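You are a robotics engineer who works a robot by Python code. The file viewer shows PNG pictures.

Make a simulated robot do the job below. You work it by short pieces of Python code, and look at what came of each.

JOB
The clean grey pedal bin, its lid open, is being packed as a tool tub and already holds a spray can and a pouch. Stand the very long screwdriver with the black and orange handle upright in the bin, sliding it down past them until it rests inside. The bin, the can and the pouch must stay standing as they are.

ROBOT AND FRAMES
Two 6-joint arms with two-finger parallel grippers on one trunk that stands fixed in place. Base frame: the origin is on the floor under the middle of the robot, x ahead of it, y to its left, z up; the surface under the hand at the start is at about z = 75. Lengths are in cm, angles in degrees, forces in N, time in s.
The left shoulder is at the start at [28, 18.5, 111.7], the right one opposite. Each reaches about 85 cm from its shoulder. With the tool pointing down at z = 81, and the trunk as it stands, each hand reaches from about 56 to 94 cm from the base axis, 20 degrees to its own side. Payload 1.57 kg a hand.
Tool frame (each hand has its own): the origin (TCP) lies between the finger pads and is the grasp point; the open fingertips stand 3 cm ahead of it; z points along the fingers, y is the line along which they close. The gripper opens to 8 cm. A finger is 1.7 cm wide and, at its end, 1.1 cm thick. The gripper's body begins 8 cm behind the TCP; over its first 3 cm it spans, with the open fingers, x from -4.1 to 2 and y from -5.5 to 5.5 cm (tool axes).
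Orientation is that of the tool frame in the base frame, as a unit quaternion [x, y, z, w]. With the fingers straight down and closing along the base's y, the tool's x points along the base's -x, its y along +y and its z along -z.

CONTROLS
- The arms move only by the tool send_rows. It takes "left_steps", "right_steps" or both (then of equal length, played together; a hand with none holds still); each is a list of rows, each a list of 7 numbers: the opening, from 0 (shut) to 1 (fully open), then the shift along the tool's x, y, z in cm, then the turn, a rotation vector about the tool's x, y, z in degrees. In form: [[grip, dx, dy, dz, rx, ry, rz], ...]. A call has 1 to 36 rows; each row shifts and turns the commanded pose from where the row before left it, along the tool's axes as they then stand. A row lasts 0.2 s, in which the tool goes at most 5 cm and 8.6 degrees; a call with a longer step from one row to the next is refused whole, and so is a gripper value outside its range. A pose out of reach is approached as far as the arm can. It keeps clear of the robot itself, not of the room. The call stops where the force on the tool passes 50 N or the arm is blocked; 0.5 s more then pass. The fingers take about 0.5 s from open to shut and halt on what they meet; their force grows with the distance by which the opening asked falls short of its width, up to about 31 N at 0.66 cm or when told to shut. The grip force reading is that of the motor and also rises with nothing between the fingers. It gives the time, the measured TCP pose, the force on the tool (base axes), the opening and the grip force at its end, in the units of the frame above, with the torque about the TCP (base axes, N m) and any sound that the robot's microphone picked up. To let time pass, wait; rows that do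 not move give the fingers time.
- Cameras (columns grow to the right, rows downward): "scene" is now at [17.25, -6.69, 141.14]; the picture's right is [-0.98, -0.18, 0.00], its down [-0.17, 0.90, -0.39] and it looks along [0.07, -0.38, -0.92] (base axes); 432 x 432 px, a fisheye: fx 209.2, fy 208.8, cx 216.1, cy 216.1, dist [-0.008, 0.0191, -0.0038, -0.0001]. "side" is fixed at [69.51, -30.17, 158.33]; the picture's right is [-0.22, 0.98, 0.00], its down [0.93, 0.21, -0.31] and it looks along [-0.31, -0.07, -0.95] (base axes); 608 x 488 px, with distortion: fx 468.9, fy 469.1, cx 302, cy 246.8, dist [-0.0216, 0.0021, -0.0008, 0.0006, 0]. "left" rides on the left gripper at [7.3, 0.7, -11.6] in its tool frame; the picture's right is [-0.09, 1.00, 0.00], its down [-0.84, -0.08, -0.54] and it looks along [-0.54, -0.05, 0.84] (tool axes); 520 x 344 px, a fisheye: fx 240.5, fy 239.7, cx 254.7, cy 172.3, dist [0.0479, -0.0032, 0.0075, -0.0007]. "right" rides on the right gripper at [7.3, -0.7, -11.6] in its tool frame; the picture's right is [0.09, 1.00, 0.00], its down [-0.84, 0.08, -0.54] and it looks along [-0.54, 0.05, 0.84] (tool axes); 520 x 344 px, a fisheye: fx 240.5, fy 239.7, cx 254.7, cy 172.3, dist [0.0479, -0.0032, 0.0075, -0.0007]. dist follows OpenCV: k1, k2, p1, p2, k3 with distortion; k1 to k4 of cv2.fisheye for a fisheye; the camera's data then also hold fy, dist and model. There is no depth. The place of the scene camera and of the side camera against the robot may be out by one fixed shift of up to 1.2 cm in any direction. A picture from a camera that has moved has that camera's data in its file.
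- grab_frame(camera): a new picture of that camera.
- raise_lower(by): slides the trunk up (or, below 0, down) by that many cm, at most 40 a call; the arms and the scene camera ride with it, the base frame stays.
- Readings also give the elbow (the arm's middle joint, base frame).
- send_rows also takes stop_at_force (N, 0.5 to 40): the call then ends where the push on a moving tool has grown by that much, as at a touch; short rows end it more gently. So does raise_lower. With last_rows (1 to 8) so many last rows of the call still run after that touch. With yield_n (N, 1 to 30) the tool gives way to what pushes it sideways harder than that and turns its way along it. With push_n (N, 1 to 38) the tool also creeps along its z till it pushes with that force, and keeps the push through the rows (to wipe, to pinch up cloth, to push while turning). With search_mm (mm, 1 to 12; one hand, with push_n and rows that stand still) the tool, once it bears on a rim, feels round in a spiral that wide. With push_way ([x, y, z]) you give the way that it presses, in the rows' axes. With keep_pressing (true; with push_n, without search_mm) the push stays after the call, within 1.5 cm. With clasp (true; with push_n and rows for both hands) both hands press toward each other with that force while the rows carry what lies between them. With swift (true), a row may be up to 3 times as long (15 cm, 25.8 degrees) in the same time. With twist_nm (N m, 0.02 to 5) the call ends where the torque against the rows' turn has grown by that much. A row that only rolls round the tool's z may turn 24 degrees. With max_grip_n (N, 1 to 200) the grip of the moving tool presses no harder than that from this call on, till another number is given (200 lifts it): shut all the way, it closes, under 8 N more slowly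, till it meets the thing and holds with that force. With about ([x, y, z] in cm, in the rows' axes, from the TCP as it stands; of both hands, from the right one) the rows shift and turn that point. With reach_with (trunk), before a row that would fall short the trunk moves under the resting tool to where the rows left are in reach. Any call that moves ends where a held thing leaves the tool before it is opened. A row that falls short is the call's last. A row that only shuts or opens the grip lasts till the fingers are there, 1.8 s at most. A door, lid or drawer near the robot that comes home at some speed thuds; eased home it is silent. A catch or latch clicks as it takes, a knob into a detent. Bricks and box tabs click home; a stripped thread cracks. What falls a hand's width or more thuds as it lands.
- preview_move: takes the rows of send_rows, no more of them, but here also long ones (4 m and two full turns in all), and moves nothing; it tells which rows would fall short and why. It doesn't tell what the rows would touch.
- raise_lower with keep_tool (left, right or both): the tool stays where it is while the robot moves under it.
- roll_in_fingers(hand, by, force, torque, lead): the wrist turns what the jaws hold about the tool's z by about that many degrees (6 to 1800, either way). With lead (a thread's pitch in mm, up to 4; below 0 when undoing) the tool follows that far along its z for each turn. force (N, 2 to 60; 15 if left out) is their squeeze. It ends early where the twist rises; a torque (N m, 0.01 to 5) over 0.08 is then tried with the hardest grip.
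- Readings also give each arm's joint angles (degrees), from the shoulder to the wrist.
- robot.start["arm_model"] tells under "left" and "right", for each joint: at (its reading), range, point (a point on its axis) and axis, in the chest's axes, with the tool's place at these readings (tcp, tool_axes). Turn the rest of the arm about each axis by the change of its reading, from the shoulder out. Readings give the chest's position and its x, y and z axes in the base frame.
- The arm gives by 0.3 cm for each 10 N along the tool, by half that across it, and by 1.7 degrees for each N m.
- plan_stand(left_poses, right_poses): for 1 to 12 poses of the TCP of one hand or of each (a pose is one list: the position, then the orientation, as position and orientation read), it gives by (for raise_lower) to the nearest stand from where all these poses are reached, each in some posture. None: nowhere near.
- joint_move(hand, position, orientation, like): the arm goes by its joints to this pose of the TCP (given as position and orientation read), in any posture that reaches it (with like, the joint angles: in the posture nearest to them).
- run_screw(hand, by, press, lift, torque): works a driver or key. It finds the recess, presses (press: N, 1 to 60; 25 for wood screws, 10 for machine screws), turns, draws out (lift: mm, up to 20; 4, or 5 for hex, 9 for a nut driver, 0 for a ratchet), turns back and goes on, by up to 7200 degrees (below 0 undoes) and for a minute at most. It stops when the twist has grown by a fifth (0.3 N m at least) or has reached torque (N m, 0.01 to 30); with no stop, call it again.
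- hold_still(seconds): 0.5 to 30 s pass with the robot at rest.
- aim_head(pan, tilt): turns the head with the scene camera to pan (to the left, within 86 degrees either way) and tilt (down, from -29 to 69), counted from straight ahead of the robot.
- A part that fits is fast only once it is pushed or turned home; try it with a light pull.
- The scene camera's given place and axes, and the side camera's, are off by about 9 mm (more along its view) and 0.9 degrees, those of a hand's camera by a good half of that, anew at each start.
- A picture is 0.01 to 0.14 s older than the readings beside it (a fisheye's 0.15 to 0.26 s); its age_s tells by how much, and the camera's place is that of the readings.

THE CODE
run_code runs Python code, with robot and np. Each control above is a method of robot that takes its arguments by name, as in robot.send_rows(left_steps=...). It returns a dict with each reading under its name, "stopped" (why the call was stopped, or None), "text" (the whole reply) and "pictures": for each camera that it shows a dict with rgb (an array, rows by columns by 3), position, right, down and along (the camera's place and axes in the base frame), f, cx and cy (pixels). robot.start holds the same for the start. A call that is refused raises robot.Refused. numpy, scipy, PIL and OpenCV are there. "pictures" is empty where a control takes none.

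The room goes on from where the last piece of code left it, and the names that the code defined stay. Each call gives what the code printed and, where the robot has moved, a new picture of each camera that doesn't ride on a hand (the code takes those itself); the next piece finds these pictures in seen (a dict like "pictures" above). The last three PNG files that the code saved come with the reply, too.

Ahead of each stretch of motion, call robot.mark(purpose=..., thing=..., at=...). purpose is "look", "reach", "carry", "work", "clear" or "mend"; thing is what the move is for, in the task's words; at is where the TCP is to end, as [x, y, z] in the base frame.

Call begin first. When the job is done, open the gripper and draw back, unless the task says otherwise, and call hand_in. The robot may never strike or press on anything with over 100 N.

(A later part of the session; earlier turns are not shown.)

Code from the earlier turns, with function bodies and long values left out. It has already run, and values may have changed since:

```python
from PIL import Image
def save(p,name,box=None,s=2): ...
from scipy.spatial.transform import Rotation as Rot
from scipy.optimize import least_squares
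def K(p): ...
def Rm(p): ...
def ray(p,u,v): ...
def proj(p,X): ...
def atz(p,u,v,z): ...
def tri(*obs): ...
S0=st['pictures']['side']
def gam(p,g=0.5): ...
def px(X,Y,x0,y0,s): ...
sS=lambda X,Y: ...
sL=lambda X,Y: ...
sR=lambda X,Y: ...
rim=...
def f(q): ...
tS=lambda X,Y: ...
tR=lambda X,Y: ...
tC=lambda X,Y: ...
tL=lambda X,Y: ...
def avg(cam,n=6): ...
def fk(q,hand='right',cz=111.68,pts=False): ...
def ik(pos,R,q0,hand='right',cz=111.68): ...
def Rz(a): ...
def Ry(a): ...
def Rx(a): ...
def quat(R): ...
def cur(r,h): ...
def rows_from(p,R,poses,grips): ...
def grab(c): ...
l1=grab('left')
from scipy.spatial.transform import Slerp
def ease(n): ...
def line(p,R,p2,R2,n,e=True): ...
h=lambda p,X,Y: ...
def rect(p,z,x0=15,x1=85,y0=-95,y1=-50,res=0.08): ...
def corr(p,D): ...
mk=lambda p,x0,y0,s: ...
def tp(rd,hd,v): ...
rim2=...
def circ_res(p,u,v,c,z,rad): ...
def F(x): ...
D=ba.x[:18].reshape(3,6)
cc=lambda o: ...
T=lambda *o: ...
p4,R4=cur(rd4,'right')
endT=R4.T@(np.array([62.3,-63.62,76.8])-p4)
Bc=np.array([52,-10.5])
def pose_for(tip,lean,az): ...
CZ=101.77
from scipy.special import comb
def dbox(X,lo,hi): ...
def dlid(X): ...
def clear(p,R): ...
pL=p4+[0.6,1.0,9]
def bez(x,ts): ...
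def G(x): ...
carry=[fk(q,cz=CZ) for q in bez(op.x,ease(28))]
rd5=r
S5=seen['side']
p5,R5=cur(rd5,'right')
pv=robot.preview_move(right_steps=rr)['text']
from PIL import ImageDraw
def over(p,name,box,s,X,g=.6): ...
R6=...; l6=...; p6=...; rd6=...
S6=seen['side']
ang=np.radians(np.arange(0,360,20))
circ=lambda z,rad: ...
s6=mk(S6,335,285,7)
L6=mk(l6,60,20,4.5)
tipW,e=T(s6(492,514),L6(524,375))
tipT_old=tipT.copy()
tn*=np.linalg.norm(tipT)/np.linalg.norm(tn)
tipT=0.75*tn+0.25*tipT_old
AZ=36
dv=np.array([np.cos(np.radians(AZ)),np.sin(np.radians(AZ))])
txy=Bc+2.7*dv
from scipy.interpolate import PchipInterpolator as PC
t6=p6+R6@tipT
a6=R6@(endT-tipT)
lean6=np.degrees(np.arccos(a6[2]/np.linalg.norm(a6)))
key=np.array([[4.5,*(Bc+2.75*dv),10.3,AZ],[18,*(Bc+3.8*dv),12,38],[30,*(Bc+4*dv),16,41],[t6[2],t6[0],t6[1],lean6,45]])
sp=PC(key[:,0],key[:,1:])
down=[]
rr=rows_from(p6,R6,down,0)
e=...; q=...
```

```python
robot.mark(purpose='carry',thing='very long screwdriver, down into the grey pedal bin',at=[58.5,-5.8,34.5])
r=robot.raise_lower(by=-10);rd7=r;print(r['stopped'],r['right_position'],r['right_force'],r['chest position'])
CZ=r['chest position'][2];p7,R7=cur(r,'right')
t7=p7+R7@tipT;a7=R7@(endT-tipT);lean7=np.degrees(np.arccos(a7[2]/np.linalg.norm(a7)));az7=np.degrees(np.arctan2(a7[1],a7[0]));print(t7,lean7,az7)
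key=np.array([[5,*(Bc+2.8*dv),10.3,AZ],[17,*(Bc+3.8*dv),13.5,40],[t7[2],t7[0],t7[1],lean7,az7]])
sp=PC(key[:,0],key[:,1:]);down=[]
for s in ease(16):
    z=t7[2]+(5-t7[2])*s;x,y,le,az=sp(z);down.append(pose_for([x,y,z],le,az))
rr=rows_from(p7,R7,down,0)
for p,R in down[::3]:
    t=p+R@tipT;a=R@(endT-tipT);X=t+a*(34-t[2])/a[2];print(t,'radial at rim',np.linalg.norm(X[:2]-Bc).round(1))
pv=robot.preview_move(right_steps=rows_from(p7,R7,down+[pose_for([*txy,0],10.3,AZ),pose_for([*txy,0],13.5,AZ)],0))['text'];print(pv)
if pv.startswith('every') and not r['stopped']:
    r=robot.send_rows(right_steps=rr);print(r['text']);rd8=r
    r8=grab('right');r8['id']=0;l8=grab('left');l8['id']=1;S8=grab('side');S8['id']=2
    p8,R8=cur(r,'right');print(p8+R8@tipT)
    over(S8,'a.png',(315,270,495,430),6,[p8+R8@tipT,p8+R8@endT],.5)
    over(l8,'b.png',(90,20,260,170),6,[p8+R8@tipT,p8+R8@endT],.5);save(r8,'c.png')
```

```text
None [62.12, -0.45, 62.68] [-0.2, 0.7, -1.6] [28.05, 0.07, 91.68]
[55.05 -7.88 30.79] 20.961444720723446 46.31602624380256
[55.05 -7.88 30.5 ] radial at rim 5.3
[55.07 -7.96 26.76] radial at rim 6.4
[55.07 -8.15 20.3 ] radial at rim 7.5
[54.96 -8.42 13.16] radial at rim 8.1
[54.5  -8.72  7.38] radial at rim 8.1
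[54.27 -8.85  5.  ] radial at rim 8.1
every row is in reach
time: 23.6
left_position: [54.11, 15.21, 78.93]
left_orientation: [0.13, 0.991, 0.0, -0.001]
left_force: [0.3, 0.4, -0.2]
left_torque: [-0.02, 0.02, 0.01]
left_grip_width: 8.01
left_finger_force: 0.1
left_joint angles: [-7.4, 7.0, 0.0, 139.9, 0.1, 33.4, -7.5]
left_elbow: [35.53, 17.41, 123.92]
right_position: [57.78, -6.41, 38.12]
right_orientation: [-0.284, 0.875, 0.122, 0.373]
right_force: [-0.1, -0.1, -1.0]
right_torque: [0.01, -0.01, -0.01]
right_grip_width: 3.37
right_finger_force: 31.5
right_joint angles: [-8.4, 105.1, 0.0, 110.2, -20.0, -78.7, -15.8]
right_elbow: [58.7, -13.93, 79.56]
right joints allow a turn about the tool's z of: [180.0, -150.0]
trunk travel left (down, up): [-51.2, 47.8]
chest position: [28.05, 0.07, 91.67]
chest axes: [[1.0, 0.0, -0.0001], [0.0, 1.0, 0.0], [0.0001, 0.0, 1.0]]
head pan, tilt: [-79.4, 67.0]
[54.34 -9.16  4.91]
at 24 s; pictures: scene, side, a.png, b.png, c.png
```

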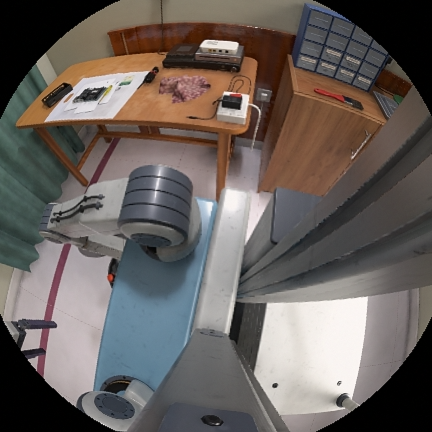

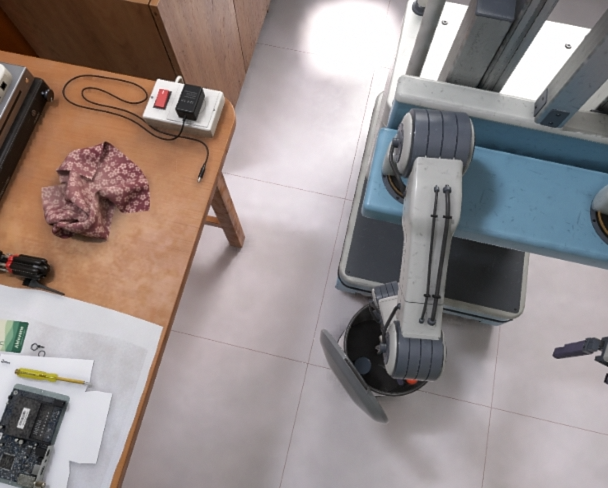

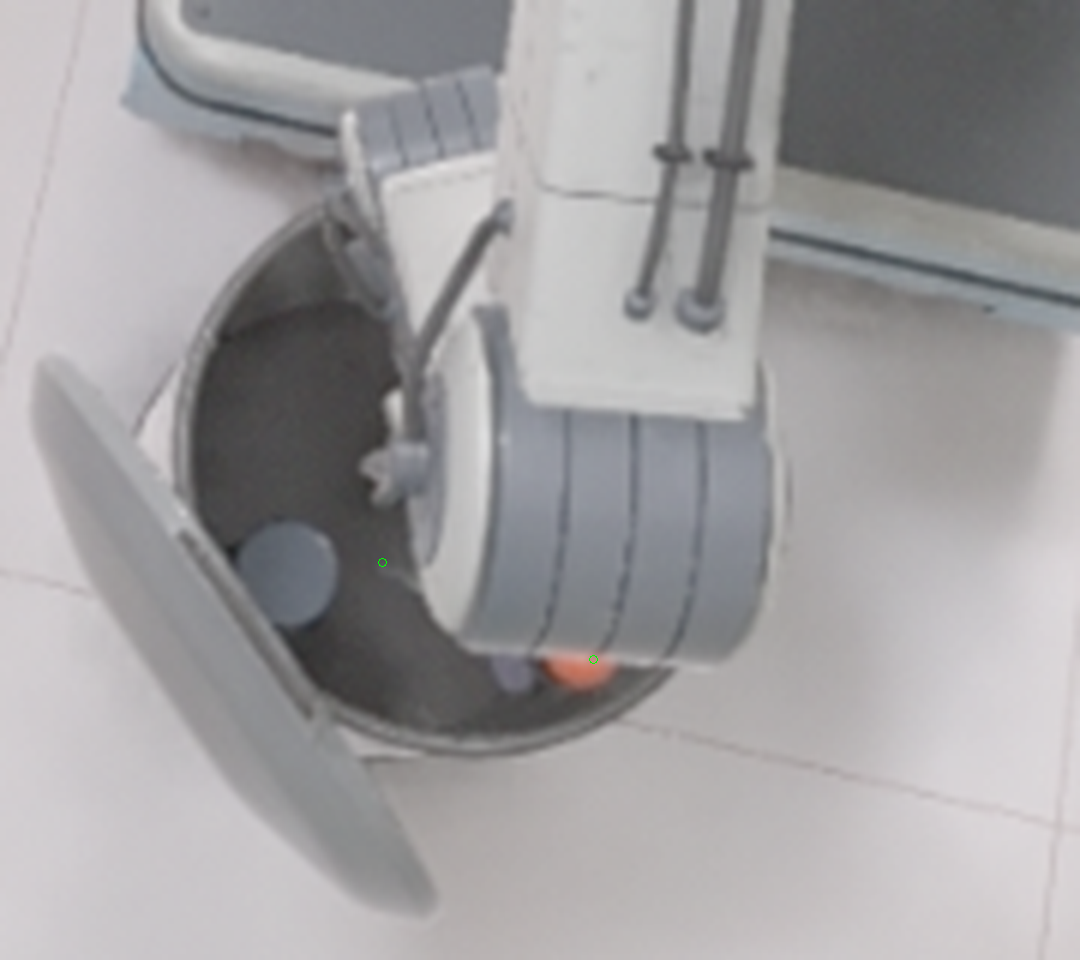

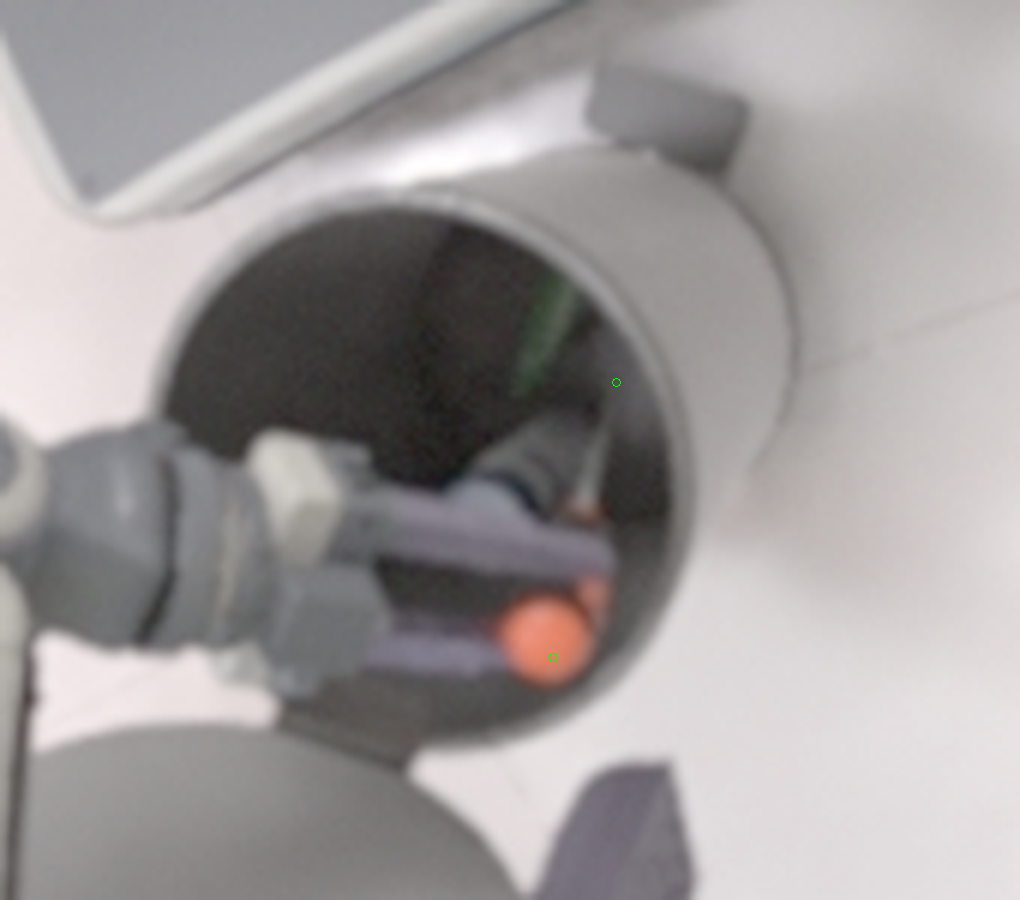

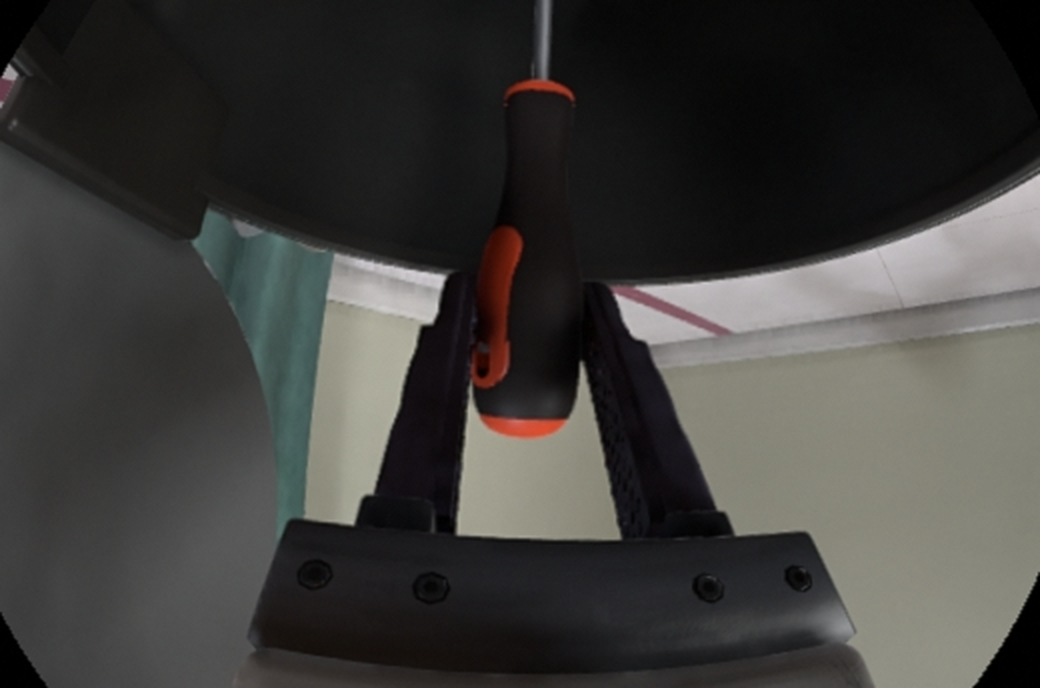

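```python
g=np.asarray(r8['rgb'],float).mean(2);E=[]
for u in list(range(172,220,8))+list(range(322,516,12)):
    v0=int(np.interp(u,[165,220,310,350,400,450,500,519],[125,136,142,139,131,118,98,88]));col=g[v0-5:v0+6,u];dd=np.diff(col);k=dd.argmax()
    ks=np.arange(max(k-1,0),min(k+2,len(dd)));v=v0-5+.5+(ks*dd[ks]).sum()/dd[ks].sum();E.append((r8,u,v))
for rad in (11.9,12.2,12.5):
    o=least_squares(lambda q:[np.linalg.norm(atz(*cc(e),q[2])[:2]-q[:2])-rad for e in E],[52,-10.5,34]);print(rad,o.x,np.abs(o.fun).max())
for z in(33.5,34,34.5,35,35.5):
    o=least_squares(lambda q:[np.linalg.norm(atz(*cc(e),z)[:2]-q[:2])-q[2] for e in E],[52,-10.5,12]);print(z,o.x,np.abs(o.fun).max())
L8=mk(l8,90,20,6);s8=mk(S8,315,270,6)
rl8=[L8(*a) for a in[(400,183),(152,400),(698,490),(470,750),(230,255),(640,660),(560,725)]]
for z in(33.5,34,34.5,35,35.5):
    for nm,EE in(('l8',rl8),('S',rim[:7]),('r2',rim2[-6:]),('l1',rim2[20:26])):
        o=least_squares(lambda q:[np.linalg.norm(atz(*cc(e),z)[:2]-q[:2])-q[2] for e in EE],[52,-10.5,12]);print(z,nm,o.x,end=' ')
    print()
print('tip',T(s8(378,569),L8(617,385)),p8+R8@tipT)
print('cap',T(s8(580,656),L8(545,638)),p8+R8@endT)
```

```text
11.9 [ 51.73 -10.85  34.77] 0.06819807444463422
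12.2 [ 51.84 -10.73  34.62] 0.06991735383132891
12.5 [ 51.95 -10.61  34.46] 0.07163663312447888
33.5 [52.63 -9.91 14.3 ] 0.0815931620964232
34 [ 52.28 -10.27  13.36] 0.07620997767349458
34.5 [ 51.92 -10.64  12.42] 0.07082679149852034
35 [ 51.57 -11.01  11.47] 0.06544360607099264
35.5 [ 51.21 -11.38  10.53] 0.06006042087314256
33.5 l8 [ 52.09 -10.39  12.36] 33.5 S [ 51.99 -10.38  12.41] 33.5 r2 [ 52.05 -10.53  12.61] 33.5 l1 [ 51.87 -10.56  12.64] 
34 l8 [ 52.05 -10.14  12.25] 34 S [ 52.06 -10.45  12.36] 34 r2 [ 52.09 -10.92  12.51] 34 l1 [ 51.77 -10.51  12.55] 
34.5 l8 [52.   -9.9  12.14] 34.5 S [ 52.13 -10.53  12.31] 34.5 r2 [ 52.12 -11.32  12.42] 34.5 l1 [ 51.68 -10.46  12.45] 
35 l8 [51.96 -9.66 12.03] 35 S [ 52.2  -10.61  12.26] 35 r2 [ 52.16 -11.71  12.33] 35 l1 [ 51.58 -10.42  12.36] 
35.5 l8 [51.91 -9.41 11.92] 35.5 S [ 52.27 -10.68  12.21] 35.5 r2 [ 52.2  -12.1   12.23] 35.5 l1 [ 51.49 -10.37  12.27] 
tip (array([54.61, -9.31,  4.48]), [0.07, 0.07]) [54.34 -9.16  4.91]
cap (array([59.33, -5.4 , 39.39]), [0.22, 0.22]) [59.65 -5.01 40.61]
at 24 s; pictures: none, as the robot has not moved
```

```python
Bc=np.array([51.95,-10.55])
pA,RA=pose_for([53.92,-8.92,3.4],11.0,36)
poses=line(p8,R8,pA,RA,5,False)+[(pA-[0,0,0.16*k],RA) for k in range(1,22)]
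r=robot.send_rows(right_steps=rows_from(p8,R8,poses,0),stop_at_force=2);print(r['text']);rd9=r
r9=grab('right');r9['id']=0;l9=grab('left');l9['id']=1;S9=grab('side');S9['id']=2
p9,R9=cur(r,'right');print(p9+R9@tipT,p9+R9@endT)
over(S9,'a.png',(315,270,495,430),6,[p9+R9@tipT,p9+R9@endT],.5)
over(l9,'b.png',(90,20,260,170),6,[p9+R9@tipT,p9+R9@endT],.5);save(gam(r9,.6),'c.png')
```

```text
time: 27.1
left_position: [54.1, 15.22, 78.92]
left_orientation: [0.13, 0.991, 0.0, -0.002]
left_force: [-0.2, -0.5, -0.3]
left_torque: [0.0, 0.0, 0.03]
left_grip_width: 8.01
left_finger_force: 0.1
left_joint angles: [-7.4, 7.0, 0.0, 139.9, 0.1, 33.4, -7.5]
left_elbow: [35.33, 17.76, 123.79]
right_position: [57.58, -6.27, 35.39]
right_orientation: [-0.283, 0.875, 0.126, 0.372]
right_force: [0.3, 0.4, -0.2]
right_torque: [0.0, 0.01, 0.03]
right_grip_width: 3.37
right_finger_force: 31.2
right_joint angles: [-8.8, 109.6, 0.0, 103.6, -20.3, -76.8, -14.5]
right_elbow: [57.63, -14.36, 77.27]
right joints allow a turn about the tool's z of: [180.0, -150.0]
trunk travel left (down, up): [-51.2, 47.8]
chest position: [28.05, 0.07, 91.67]
chest axes: [[1.0, 0.0, -0.0001], [0.0, 1.0, 0.0], [0.0001, 0.0, 1.0]]
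head pan, tilt: [-79.4, 67.0]
stopped in row 15 (right hand): the force on the tool changed by as much as was asked; the commanded pose now lies on the row's line, as far along as the tool got
[54.01 -8.78  2.18] [59.45 -4.88 37.88]
at 27 s; pictures: scene, side, a.png, b.png, c.png
```

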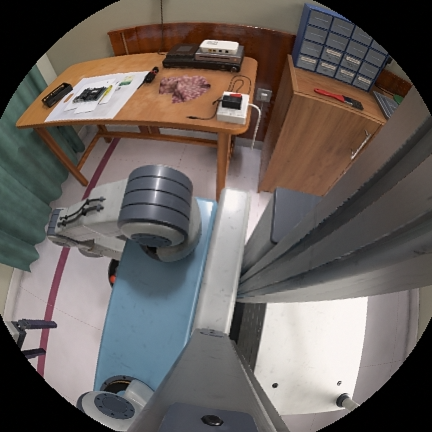

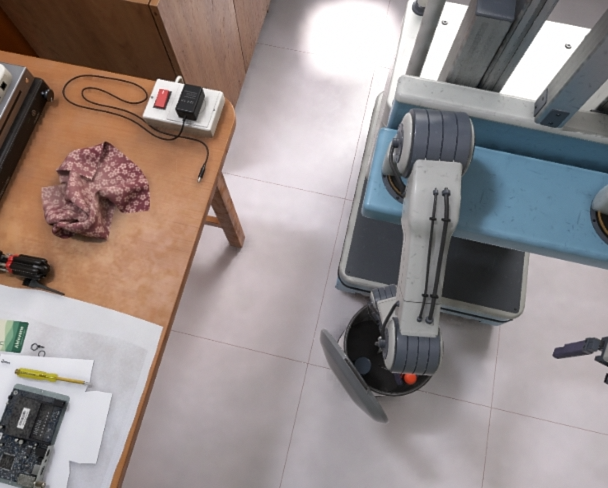

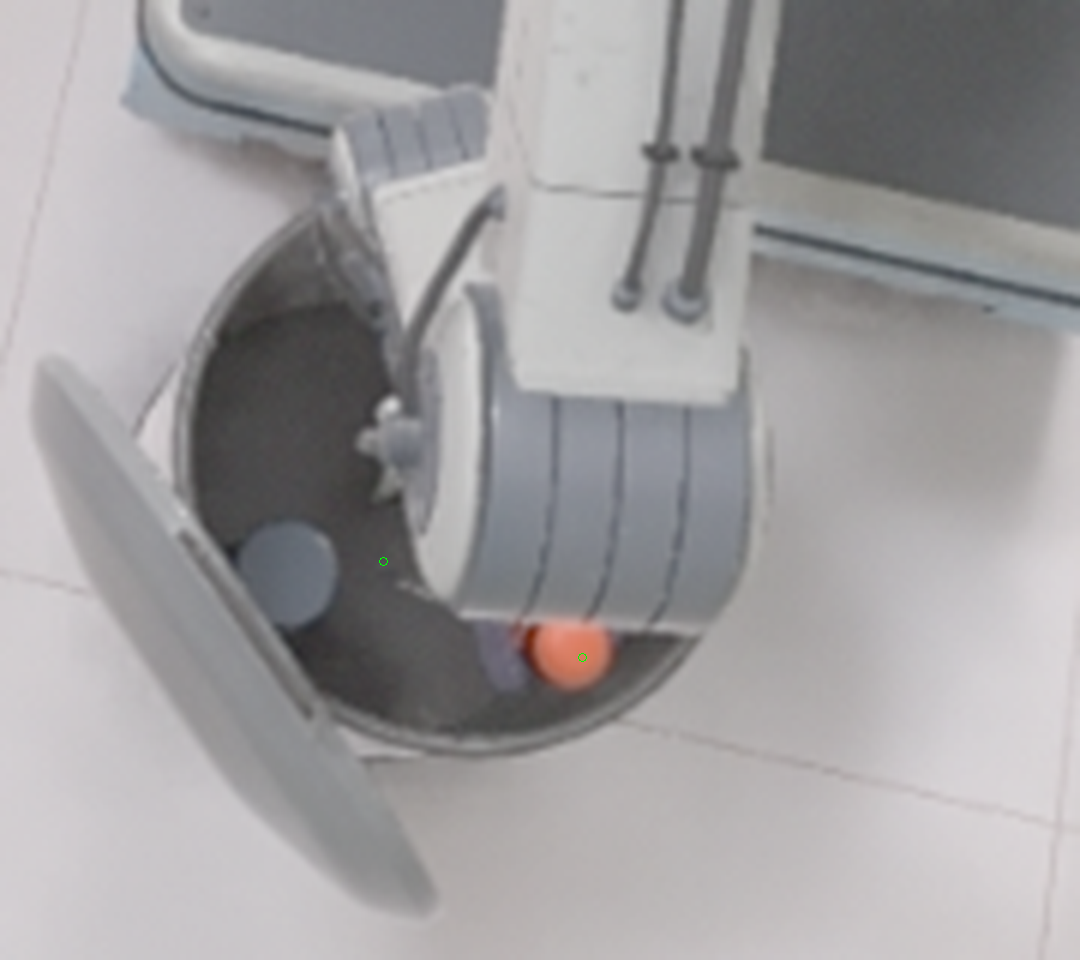

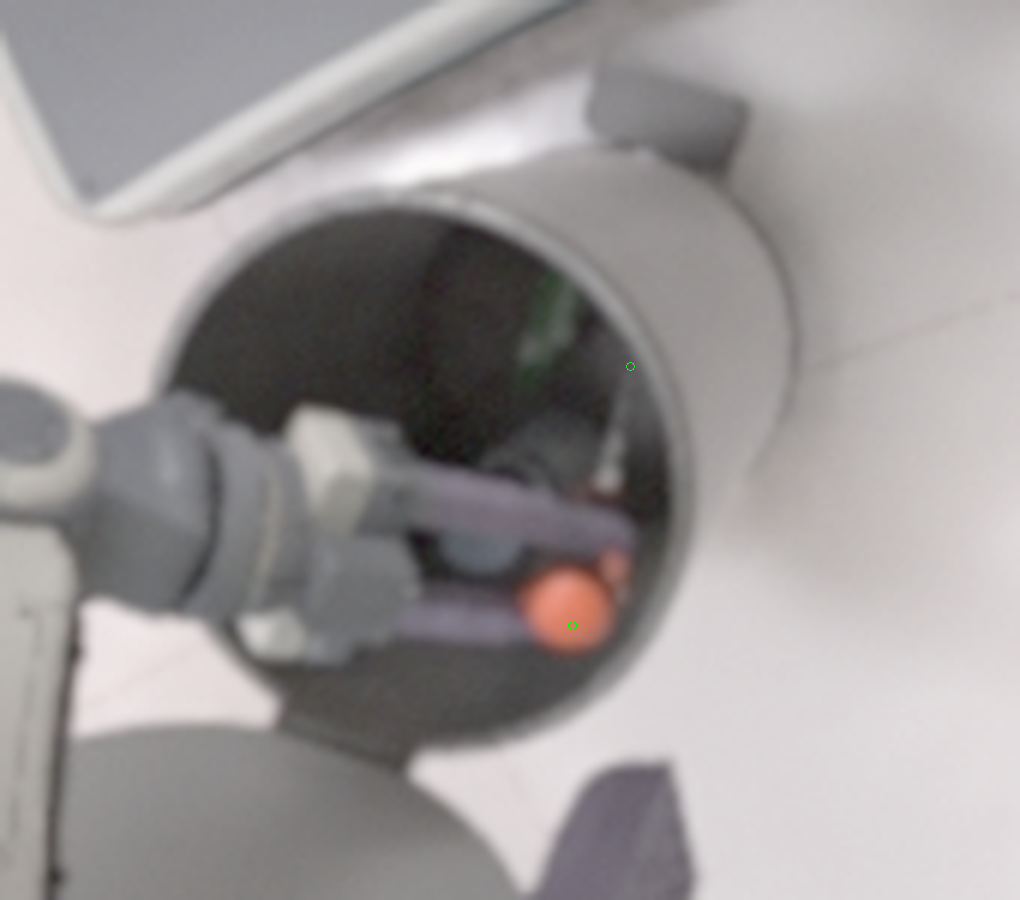

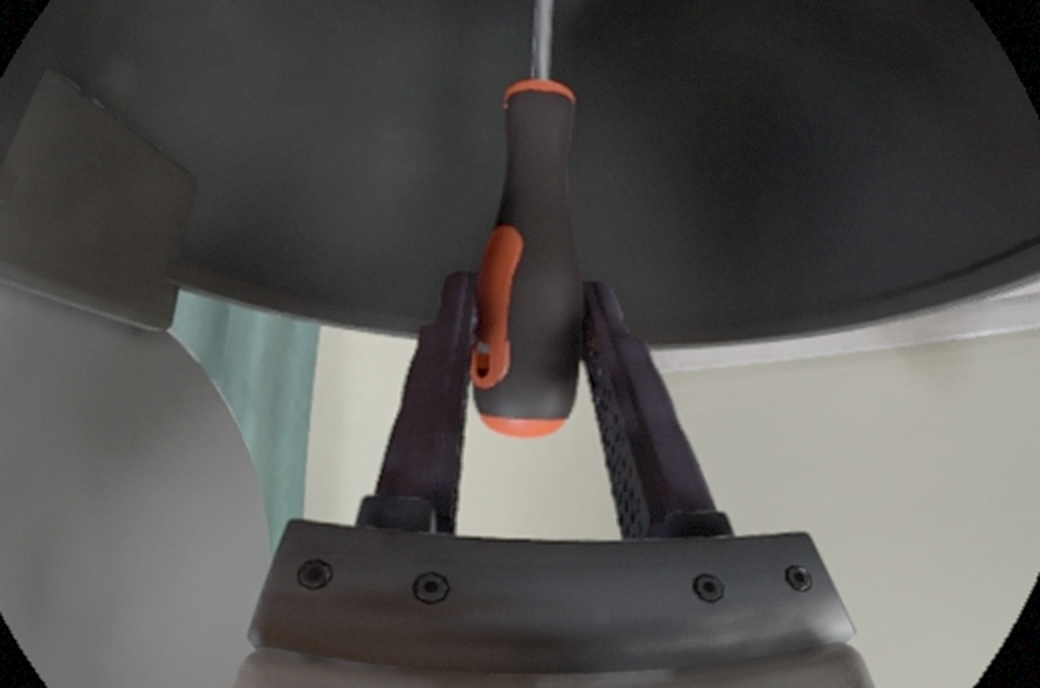

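```python
t9=p9+R9@tipT;ax=np.array([-np.sin(np.radians(34)),np.cos(np.radians(34)),0])
poses=[]
for a in np.linspace(0,2.1,8)[1:]:
    W=Rot.from_rotvec(ax*np.radians(a)).as_matrix();poses.append((t9+W@(p9-t9),W@R9))
robot.mark(purpose='carry',thing='very long screwdriver, to rest against the wall of the bin',at=poses[-1][0].round(1).tolist())
r=robot.send_rows(right_steps=rows_from(p9,R9,poses,0),stop_at_force=2);print(r['text']);rd10=r
r10=grab('right');r10['id']=0;l10=grab('left');l10['id']=1;S10=grab('side');S10['id']=2
p10,R10=cur(r,'right');print(p10+R10@tipT,p10+R10@endT)
over(S10,'a.png',(315,270,495,430),6,[p10+R10@tipT,p10+R10@endT],.5)
over(l10,'b.png',(90,20,260,170),6,[p10+R10@tipT,p10+R10@endT],.5);save(gam(r10,.6),'c.png')
```

```text
time: 28.4
left_position: [54.1, 15.22, 78.93]
left_orientation: [0.13, 0.991, 0.0, -0.001]
left_force: [-0.3, 0.1, -0.1]
left_torque: [0.0, -0.03, 0.0]
left_grip_width: 8.01
left_finger_force: 0.1
left_joint angles: [-7.4, 7.0, 0.0, 139.9, 0.1, 33.4, -7.5]
left_elbow: [35.46, 17.46, 123.78]
right_position: [57.82, -6.06, 35.49]
right_orientation: [-0.283, 0.877, 0.124, 0.369]
right_force: [0.7, -0.3, 0.3]
right_torque: [-0.02, -0.07, -0.01]
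right_grip_width: 3.37
right_finger_force: 31.1
right_joint angles: [-9.2, 109.2, 0.0, 103.5, -19.9, -76.0, -14.1]
right_elbow: [57.7, -13.71, 77.63]
right joints allow a turn about the tool's z of: [180.0, -150.0]
trunk travel left (down, up): [-51.2, 47.8]
chest position: [28.05, 0.07, 91.67]
chest axes: [[1.0, 0.0, -0.0001], [0.0, 1.0, 0.0], [0.0001, 0.0, 1.0]]
head pan, tilt: [-79.4, 67.0]
stopped in row 4 (right hand): the force on the tool changed by as much as was asked; the commanded pose now lies on the row's line, as far along as the tool got
[54.05 -8.76  2.32] [59.71 -4.66 37.96]
at 28 s; pictures: scene, side, a.png, b.png, c.png
```

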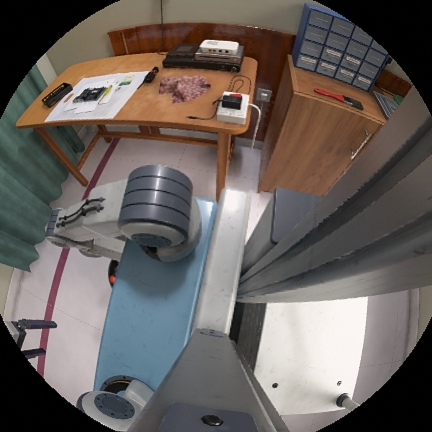

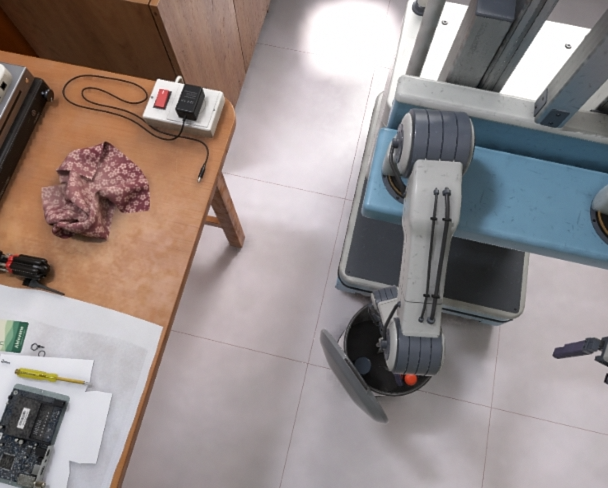

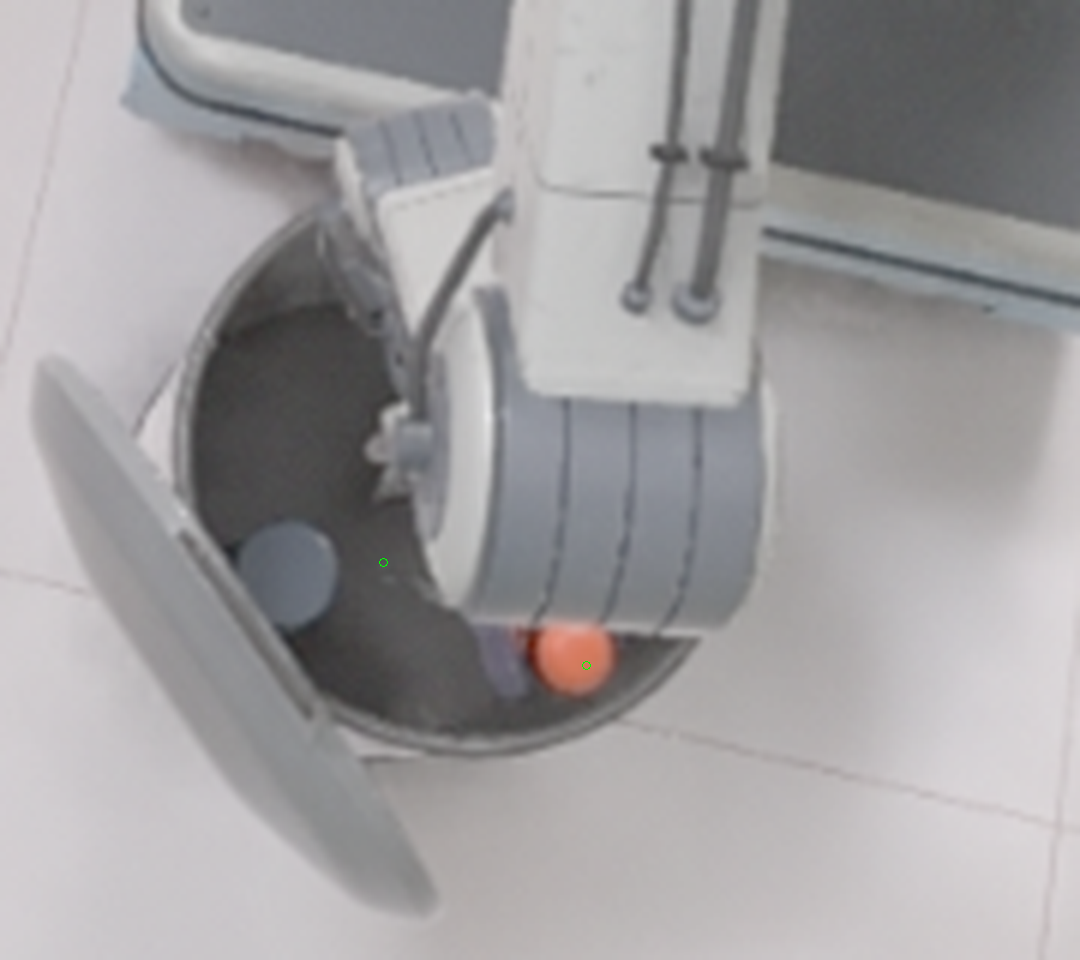

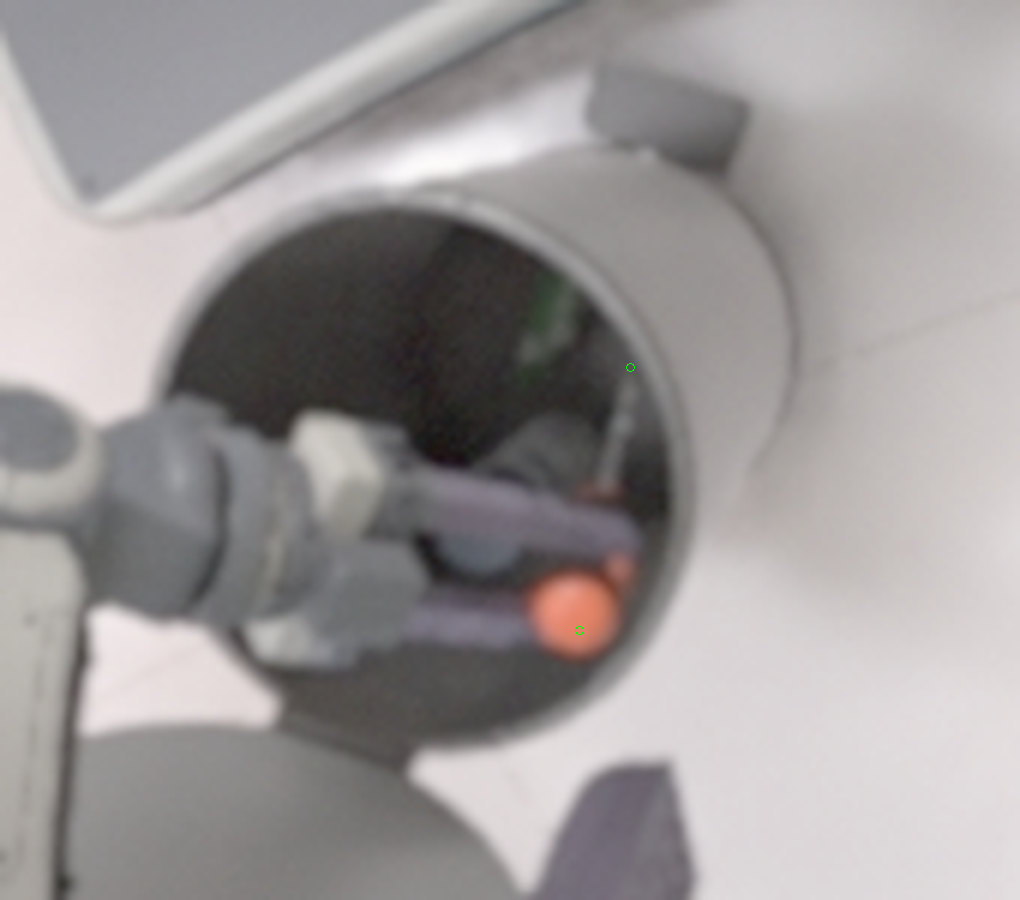

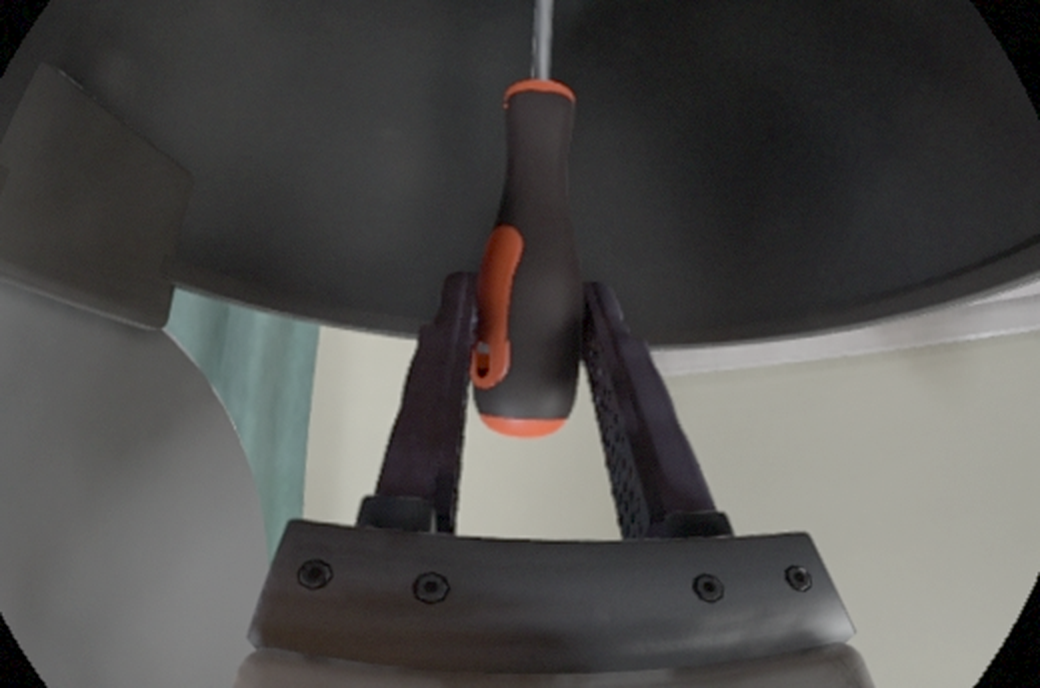

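```python
robot.mark(purpose='clear',thing='very long screwdriver, standing in the bin',at=p10.round(1).tolist())
r=robot.send_rows(right_steps=[[g_,0,0,0,0,0,0] for g_ in (0.41,0.46,0.51,0.57,0.63)]);print(r['text']);rd11=r
r11=grab('right');r11['id']=0;l11=grab('left');l11['id']=1;S11=grab('side');S11['id']=2
over(S11,'a.png',(315,270,495,430),6,[p10+R10@tipT,p10+R10@endT],.5)
over(l11,'b.png',(90,20,260,170),6,[p10+R10@tipT,p10+R10@endT],.5);save(gam(r11,.6),'c.png')
```

```text
time: 29.9
left_position: [54.11, 15.22, 78.94]
left_orientation: [0.13, 0.991, 0.0, -0.001]
left_force: [0.1, 0.6, 0.0]
left_mean force: [0.17, 0.13, -0.07]
left_torque: [0.0, -0.01, 0.0]
left_grip_width: 8.01
left_finger_force: 0.1
left_joint angles: [-7.4, 7.0, 0.0, 139.9, 0.1, 33.4, -7.5]
left_elbow: [35.46, 17.46, 123.78]
right_position: [57.87, -6.26, 35.33]
right_orientation: [-0.282, 0.879, 0.126, 0.365]
right_force: [-0.2, -0.2, -1.2]
right_mean force: [-0.05, 0.01, 0.22]
right_torque: [0.0, -0.02, 0.01]
right_grip_width: 5.05
right_finger_force: 0.1
right_joint angles: [-8.9, 108.9, 0.0, 103.4, -20.3, -74.9, -13.8]
right_elbow: [57.65, -13.7, 77.82]
right joints allow a turn about the tool's z of: [180.0, -150.0]
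trunk travel left (down, up): [-51.2, 47.8]
chest position: [28.05, 0.07, 91.67]
chest axes: [[1.0, 0.0, -0.0001], [0.0, 1.0, 0.0], [0.0001, 0.0, 1.0]]
head pan, tilt: [-79.4, 67.0]
at 30 s; pictures: scene, side, a.png, b.png, c.png
```

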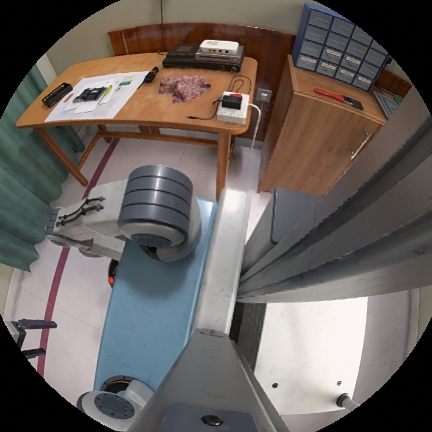

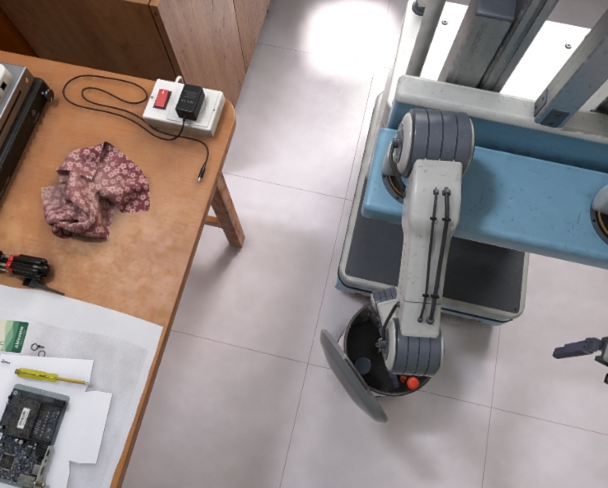

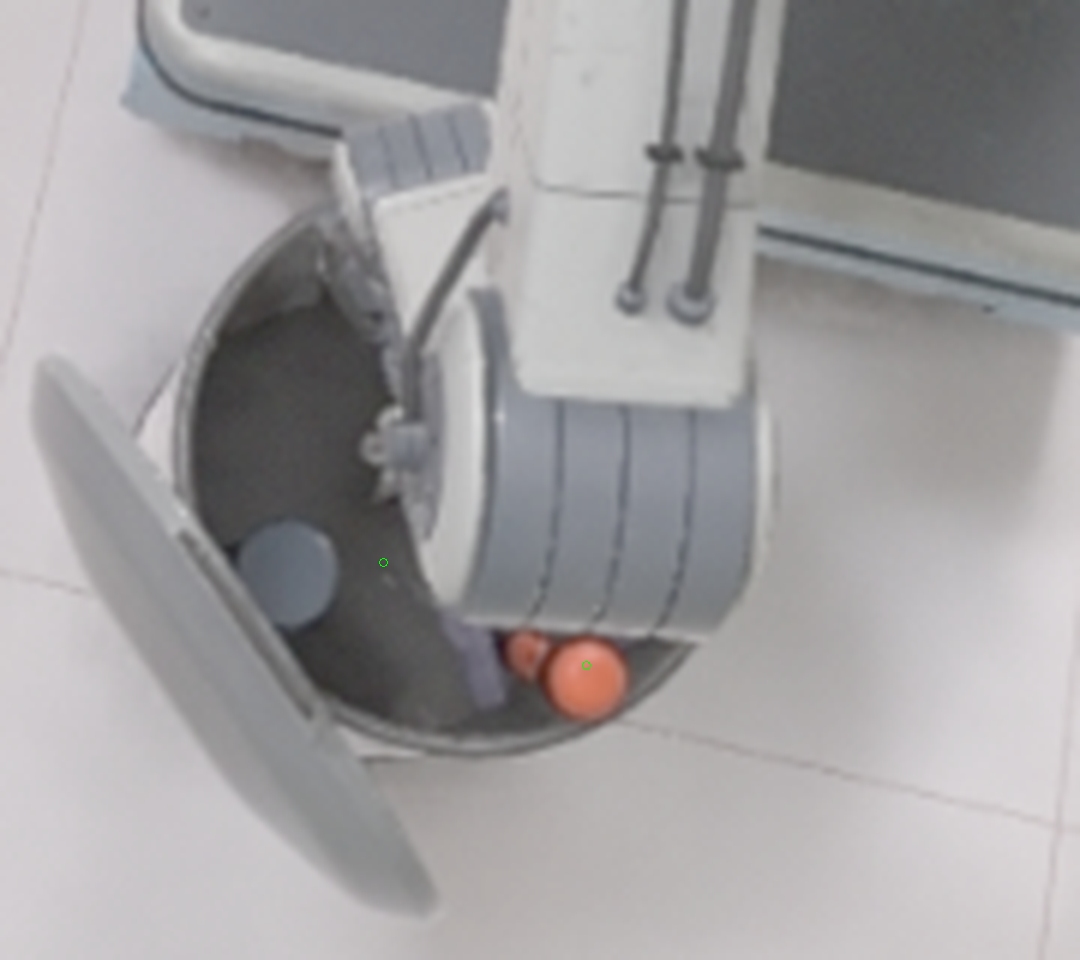

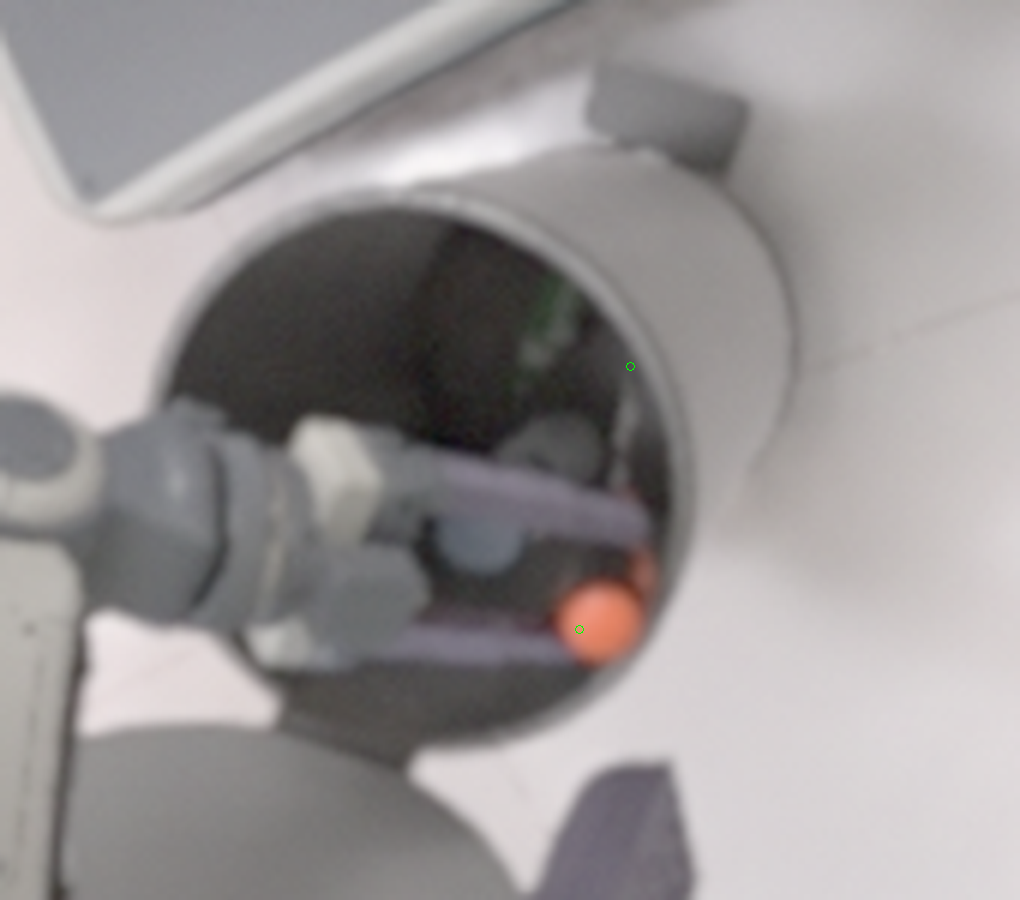

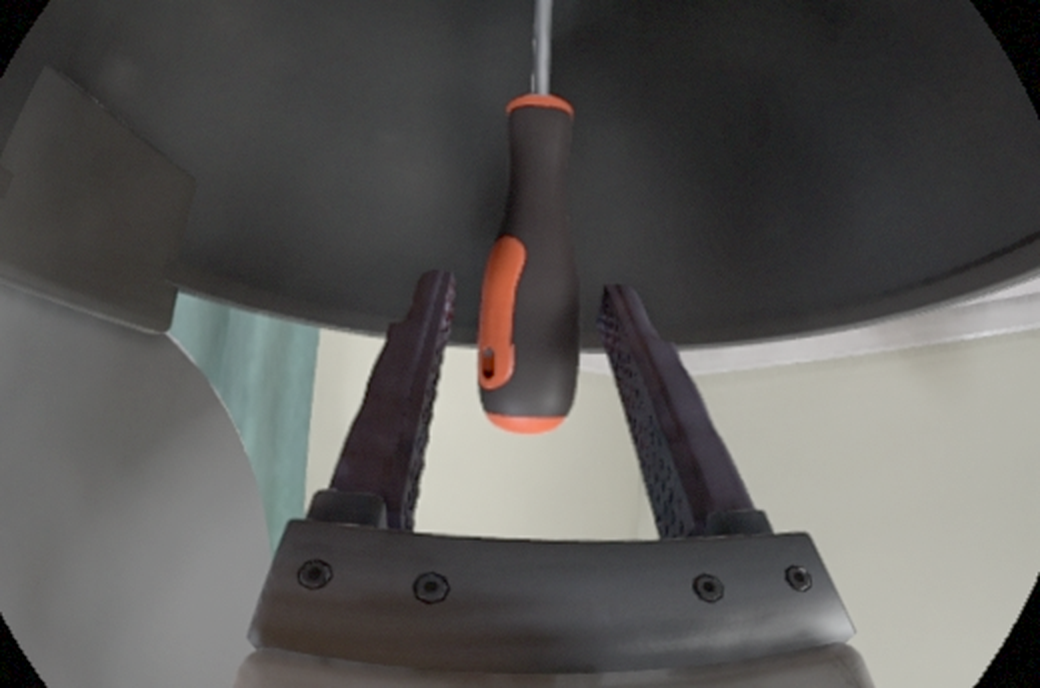

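```python
p11,R11=cur(rd11,'right')
pE=np.array([61.5,0.5,62.]);RE=R7
Cp=np.array([p11,p11+[-1.6,-1.2,9],p11+[-0.5,0.5,18],pE]);sl=Slerp([0,1],Rot.from_matrix([R11,RE]))
poses=[];gs=[]
for t in ease(13):
    p=sum(comb(3,k)*t**k*(1-t)**(3-k)*Cp[k] for k in range(4));poses.append((p,sl(min(t,1)).as_matrix()));gs.append(float(np.interp(p[2],[39,50],[0.63,1])))
rr=rows_from(p11,R11,poses,gs)
pv=robot.preview_move(right_steps=rr)['text'];print(pv)
if pv.startswith('every'):
    robot.mark(purpose='clear',thing='very long screwdriver, standing in the bin',at=pE.tolist())
    r=robot.send_rows(right_steps=rr);print(r['text']);rd12=r
    l12=grab('left');l12['id']=1;S12=grab('side');S12['id']=2
    save(np.hstack([gam(S0)[280:430,310:460],gam(S12)[280:430,310:460]]),'a.png',None,5)
    save(gam(l12),'b.png',(90,20,260,170),6)
```

```text
every row is in reach
time: 32.9
left_position: [54.1, 15.22, 78.93]
left_orientation: [0.13, 0.991, 0.0, -0.001]
left_force: [0.3, -0.5, 0.1]
left_torque: [-0.03, 0.0, -0.02]
left_grip_width: 8.01
left_finger_force: 0.0
left_joint angles: [-7.4, 7.0, 0.0, 139.9, 0.1, 33.4, -7.5]
left_elbow: [35.46, 17.46, 123.78]
right_position: [61.4, 0.65, 62.09]
right_orientation: [-0.362, 0.88, 0.115, 0.286]
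right_force: [0.0, -0.2, 0.3]
right_torque: [-0.01, -0.01, 0.0]
right_grip_width: 7.98
right_finger_force: 0.1
right_joint angles: [-22.7, 51.1, 0.0, 139.4, -17.5, -45.8, -5.8]
right_elbow: [53.42, -7.81, 109.6]
right joints allow a turn about the tool's z of: [170.0, -160.0]
trunk travel left (down, up): [-51.2, 47.8]
chest position: [28.05, 0.07, 91.67]
chest axes: [[1.0, 0.0, -0.0001], [0.0, 1.0, 0.0], [0.0001, 0.0, 1.0]]
head pan, tilt: [-79.4, 67.0]
at 33 s; pictures: scene, side, a.png, b.png
```

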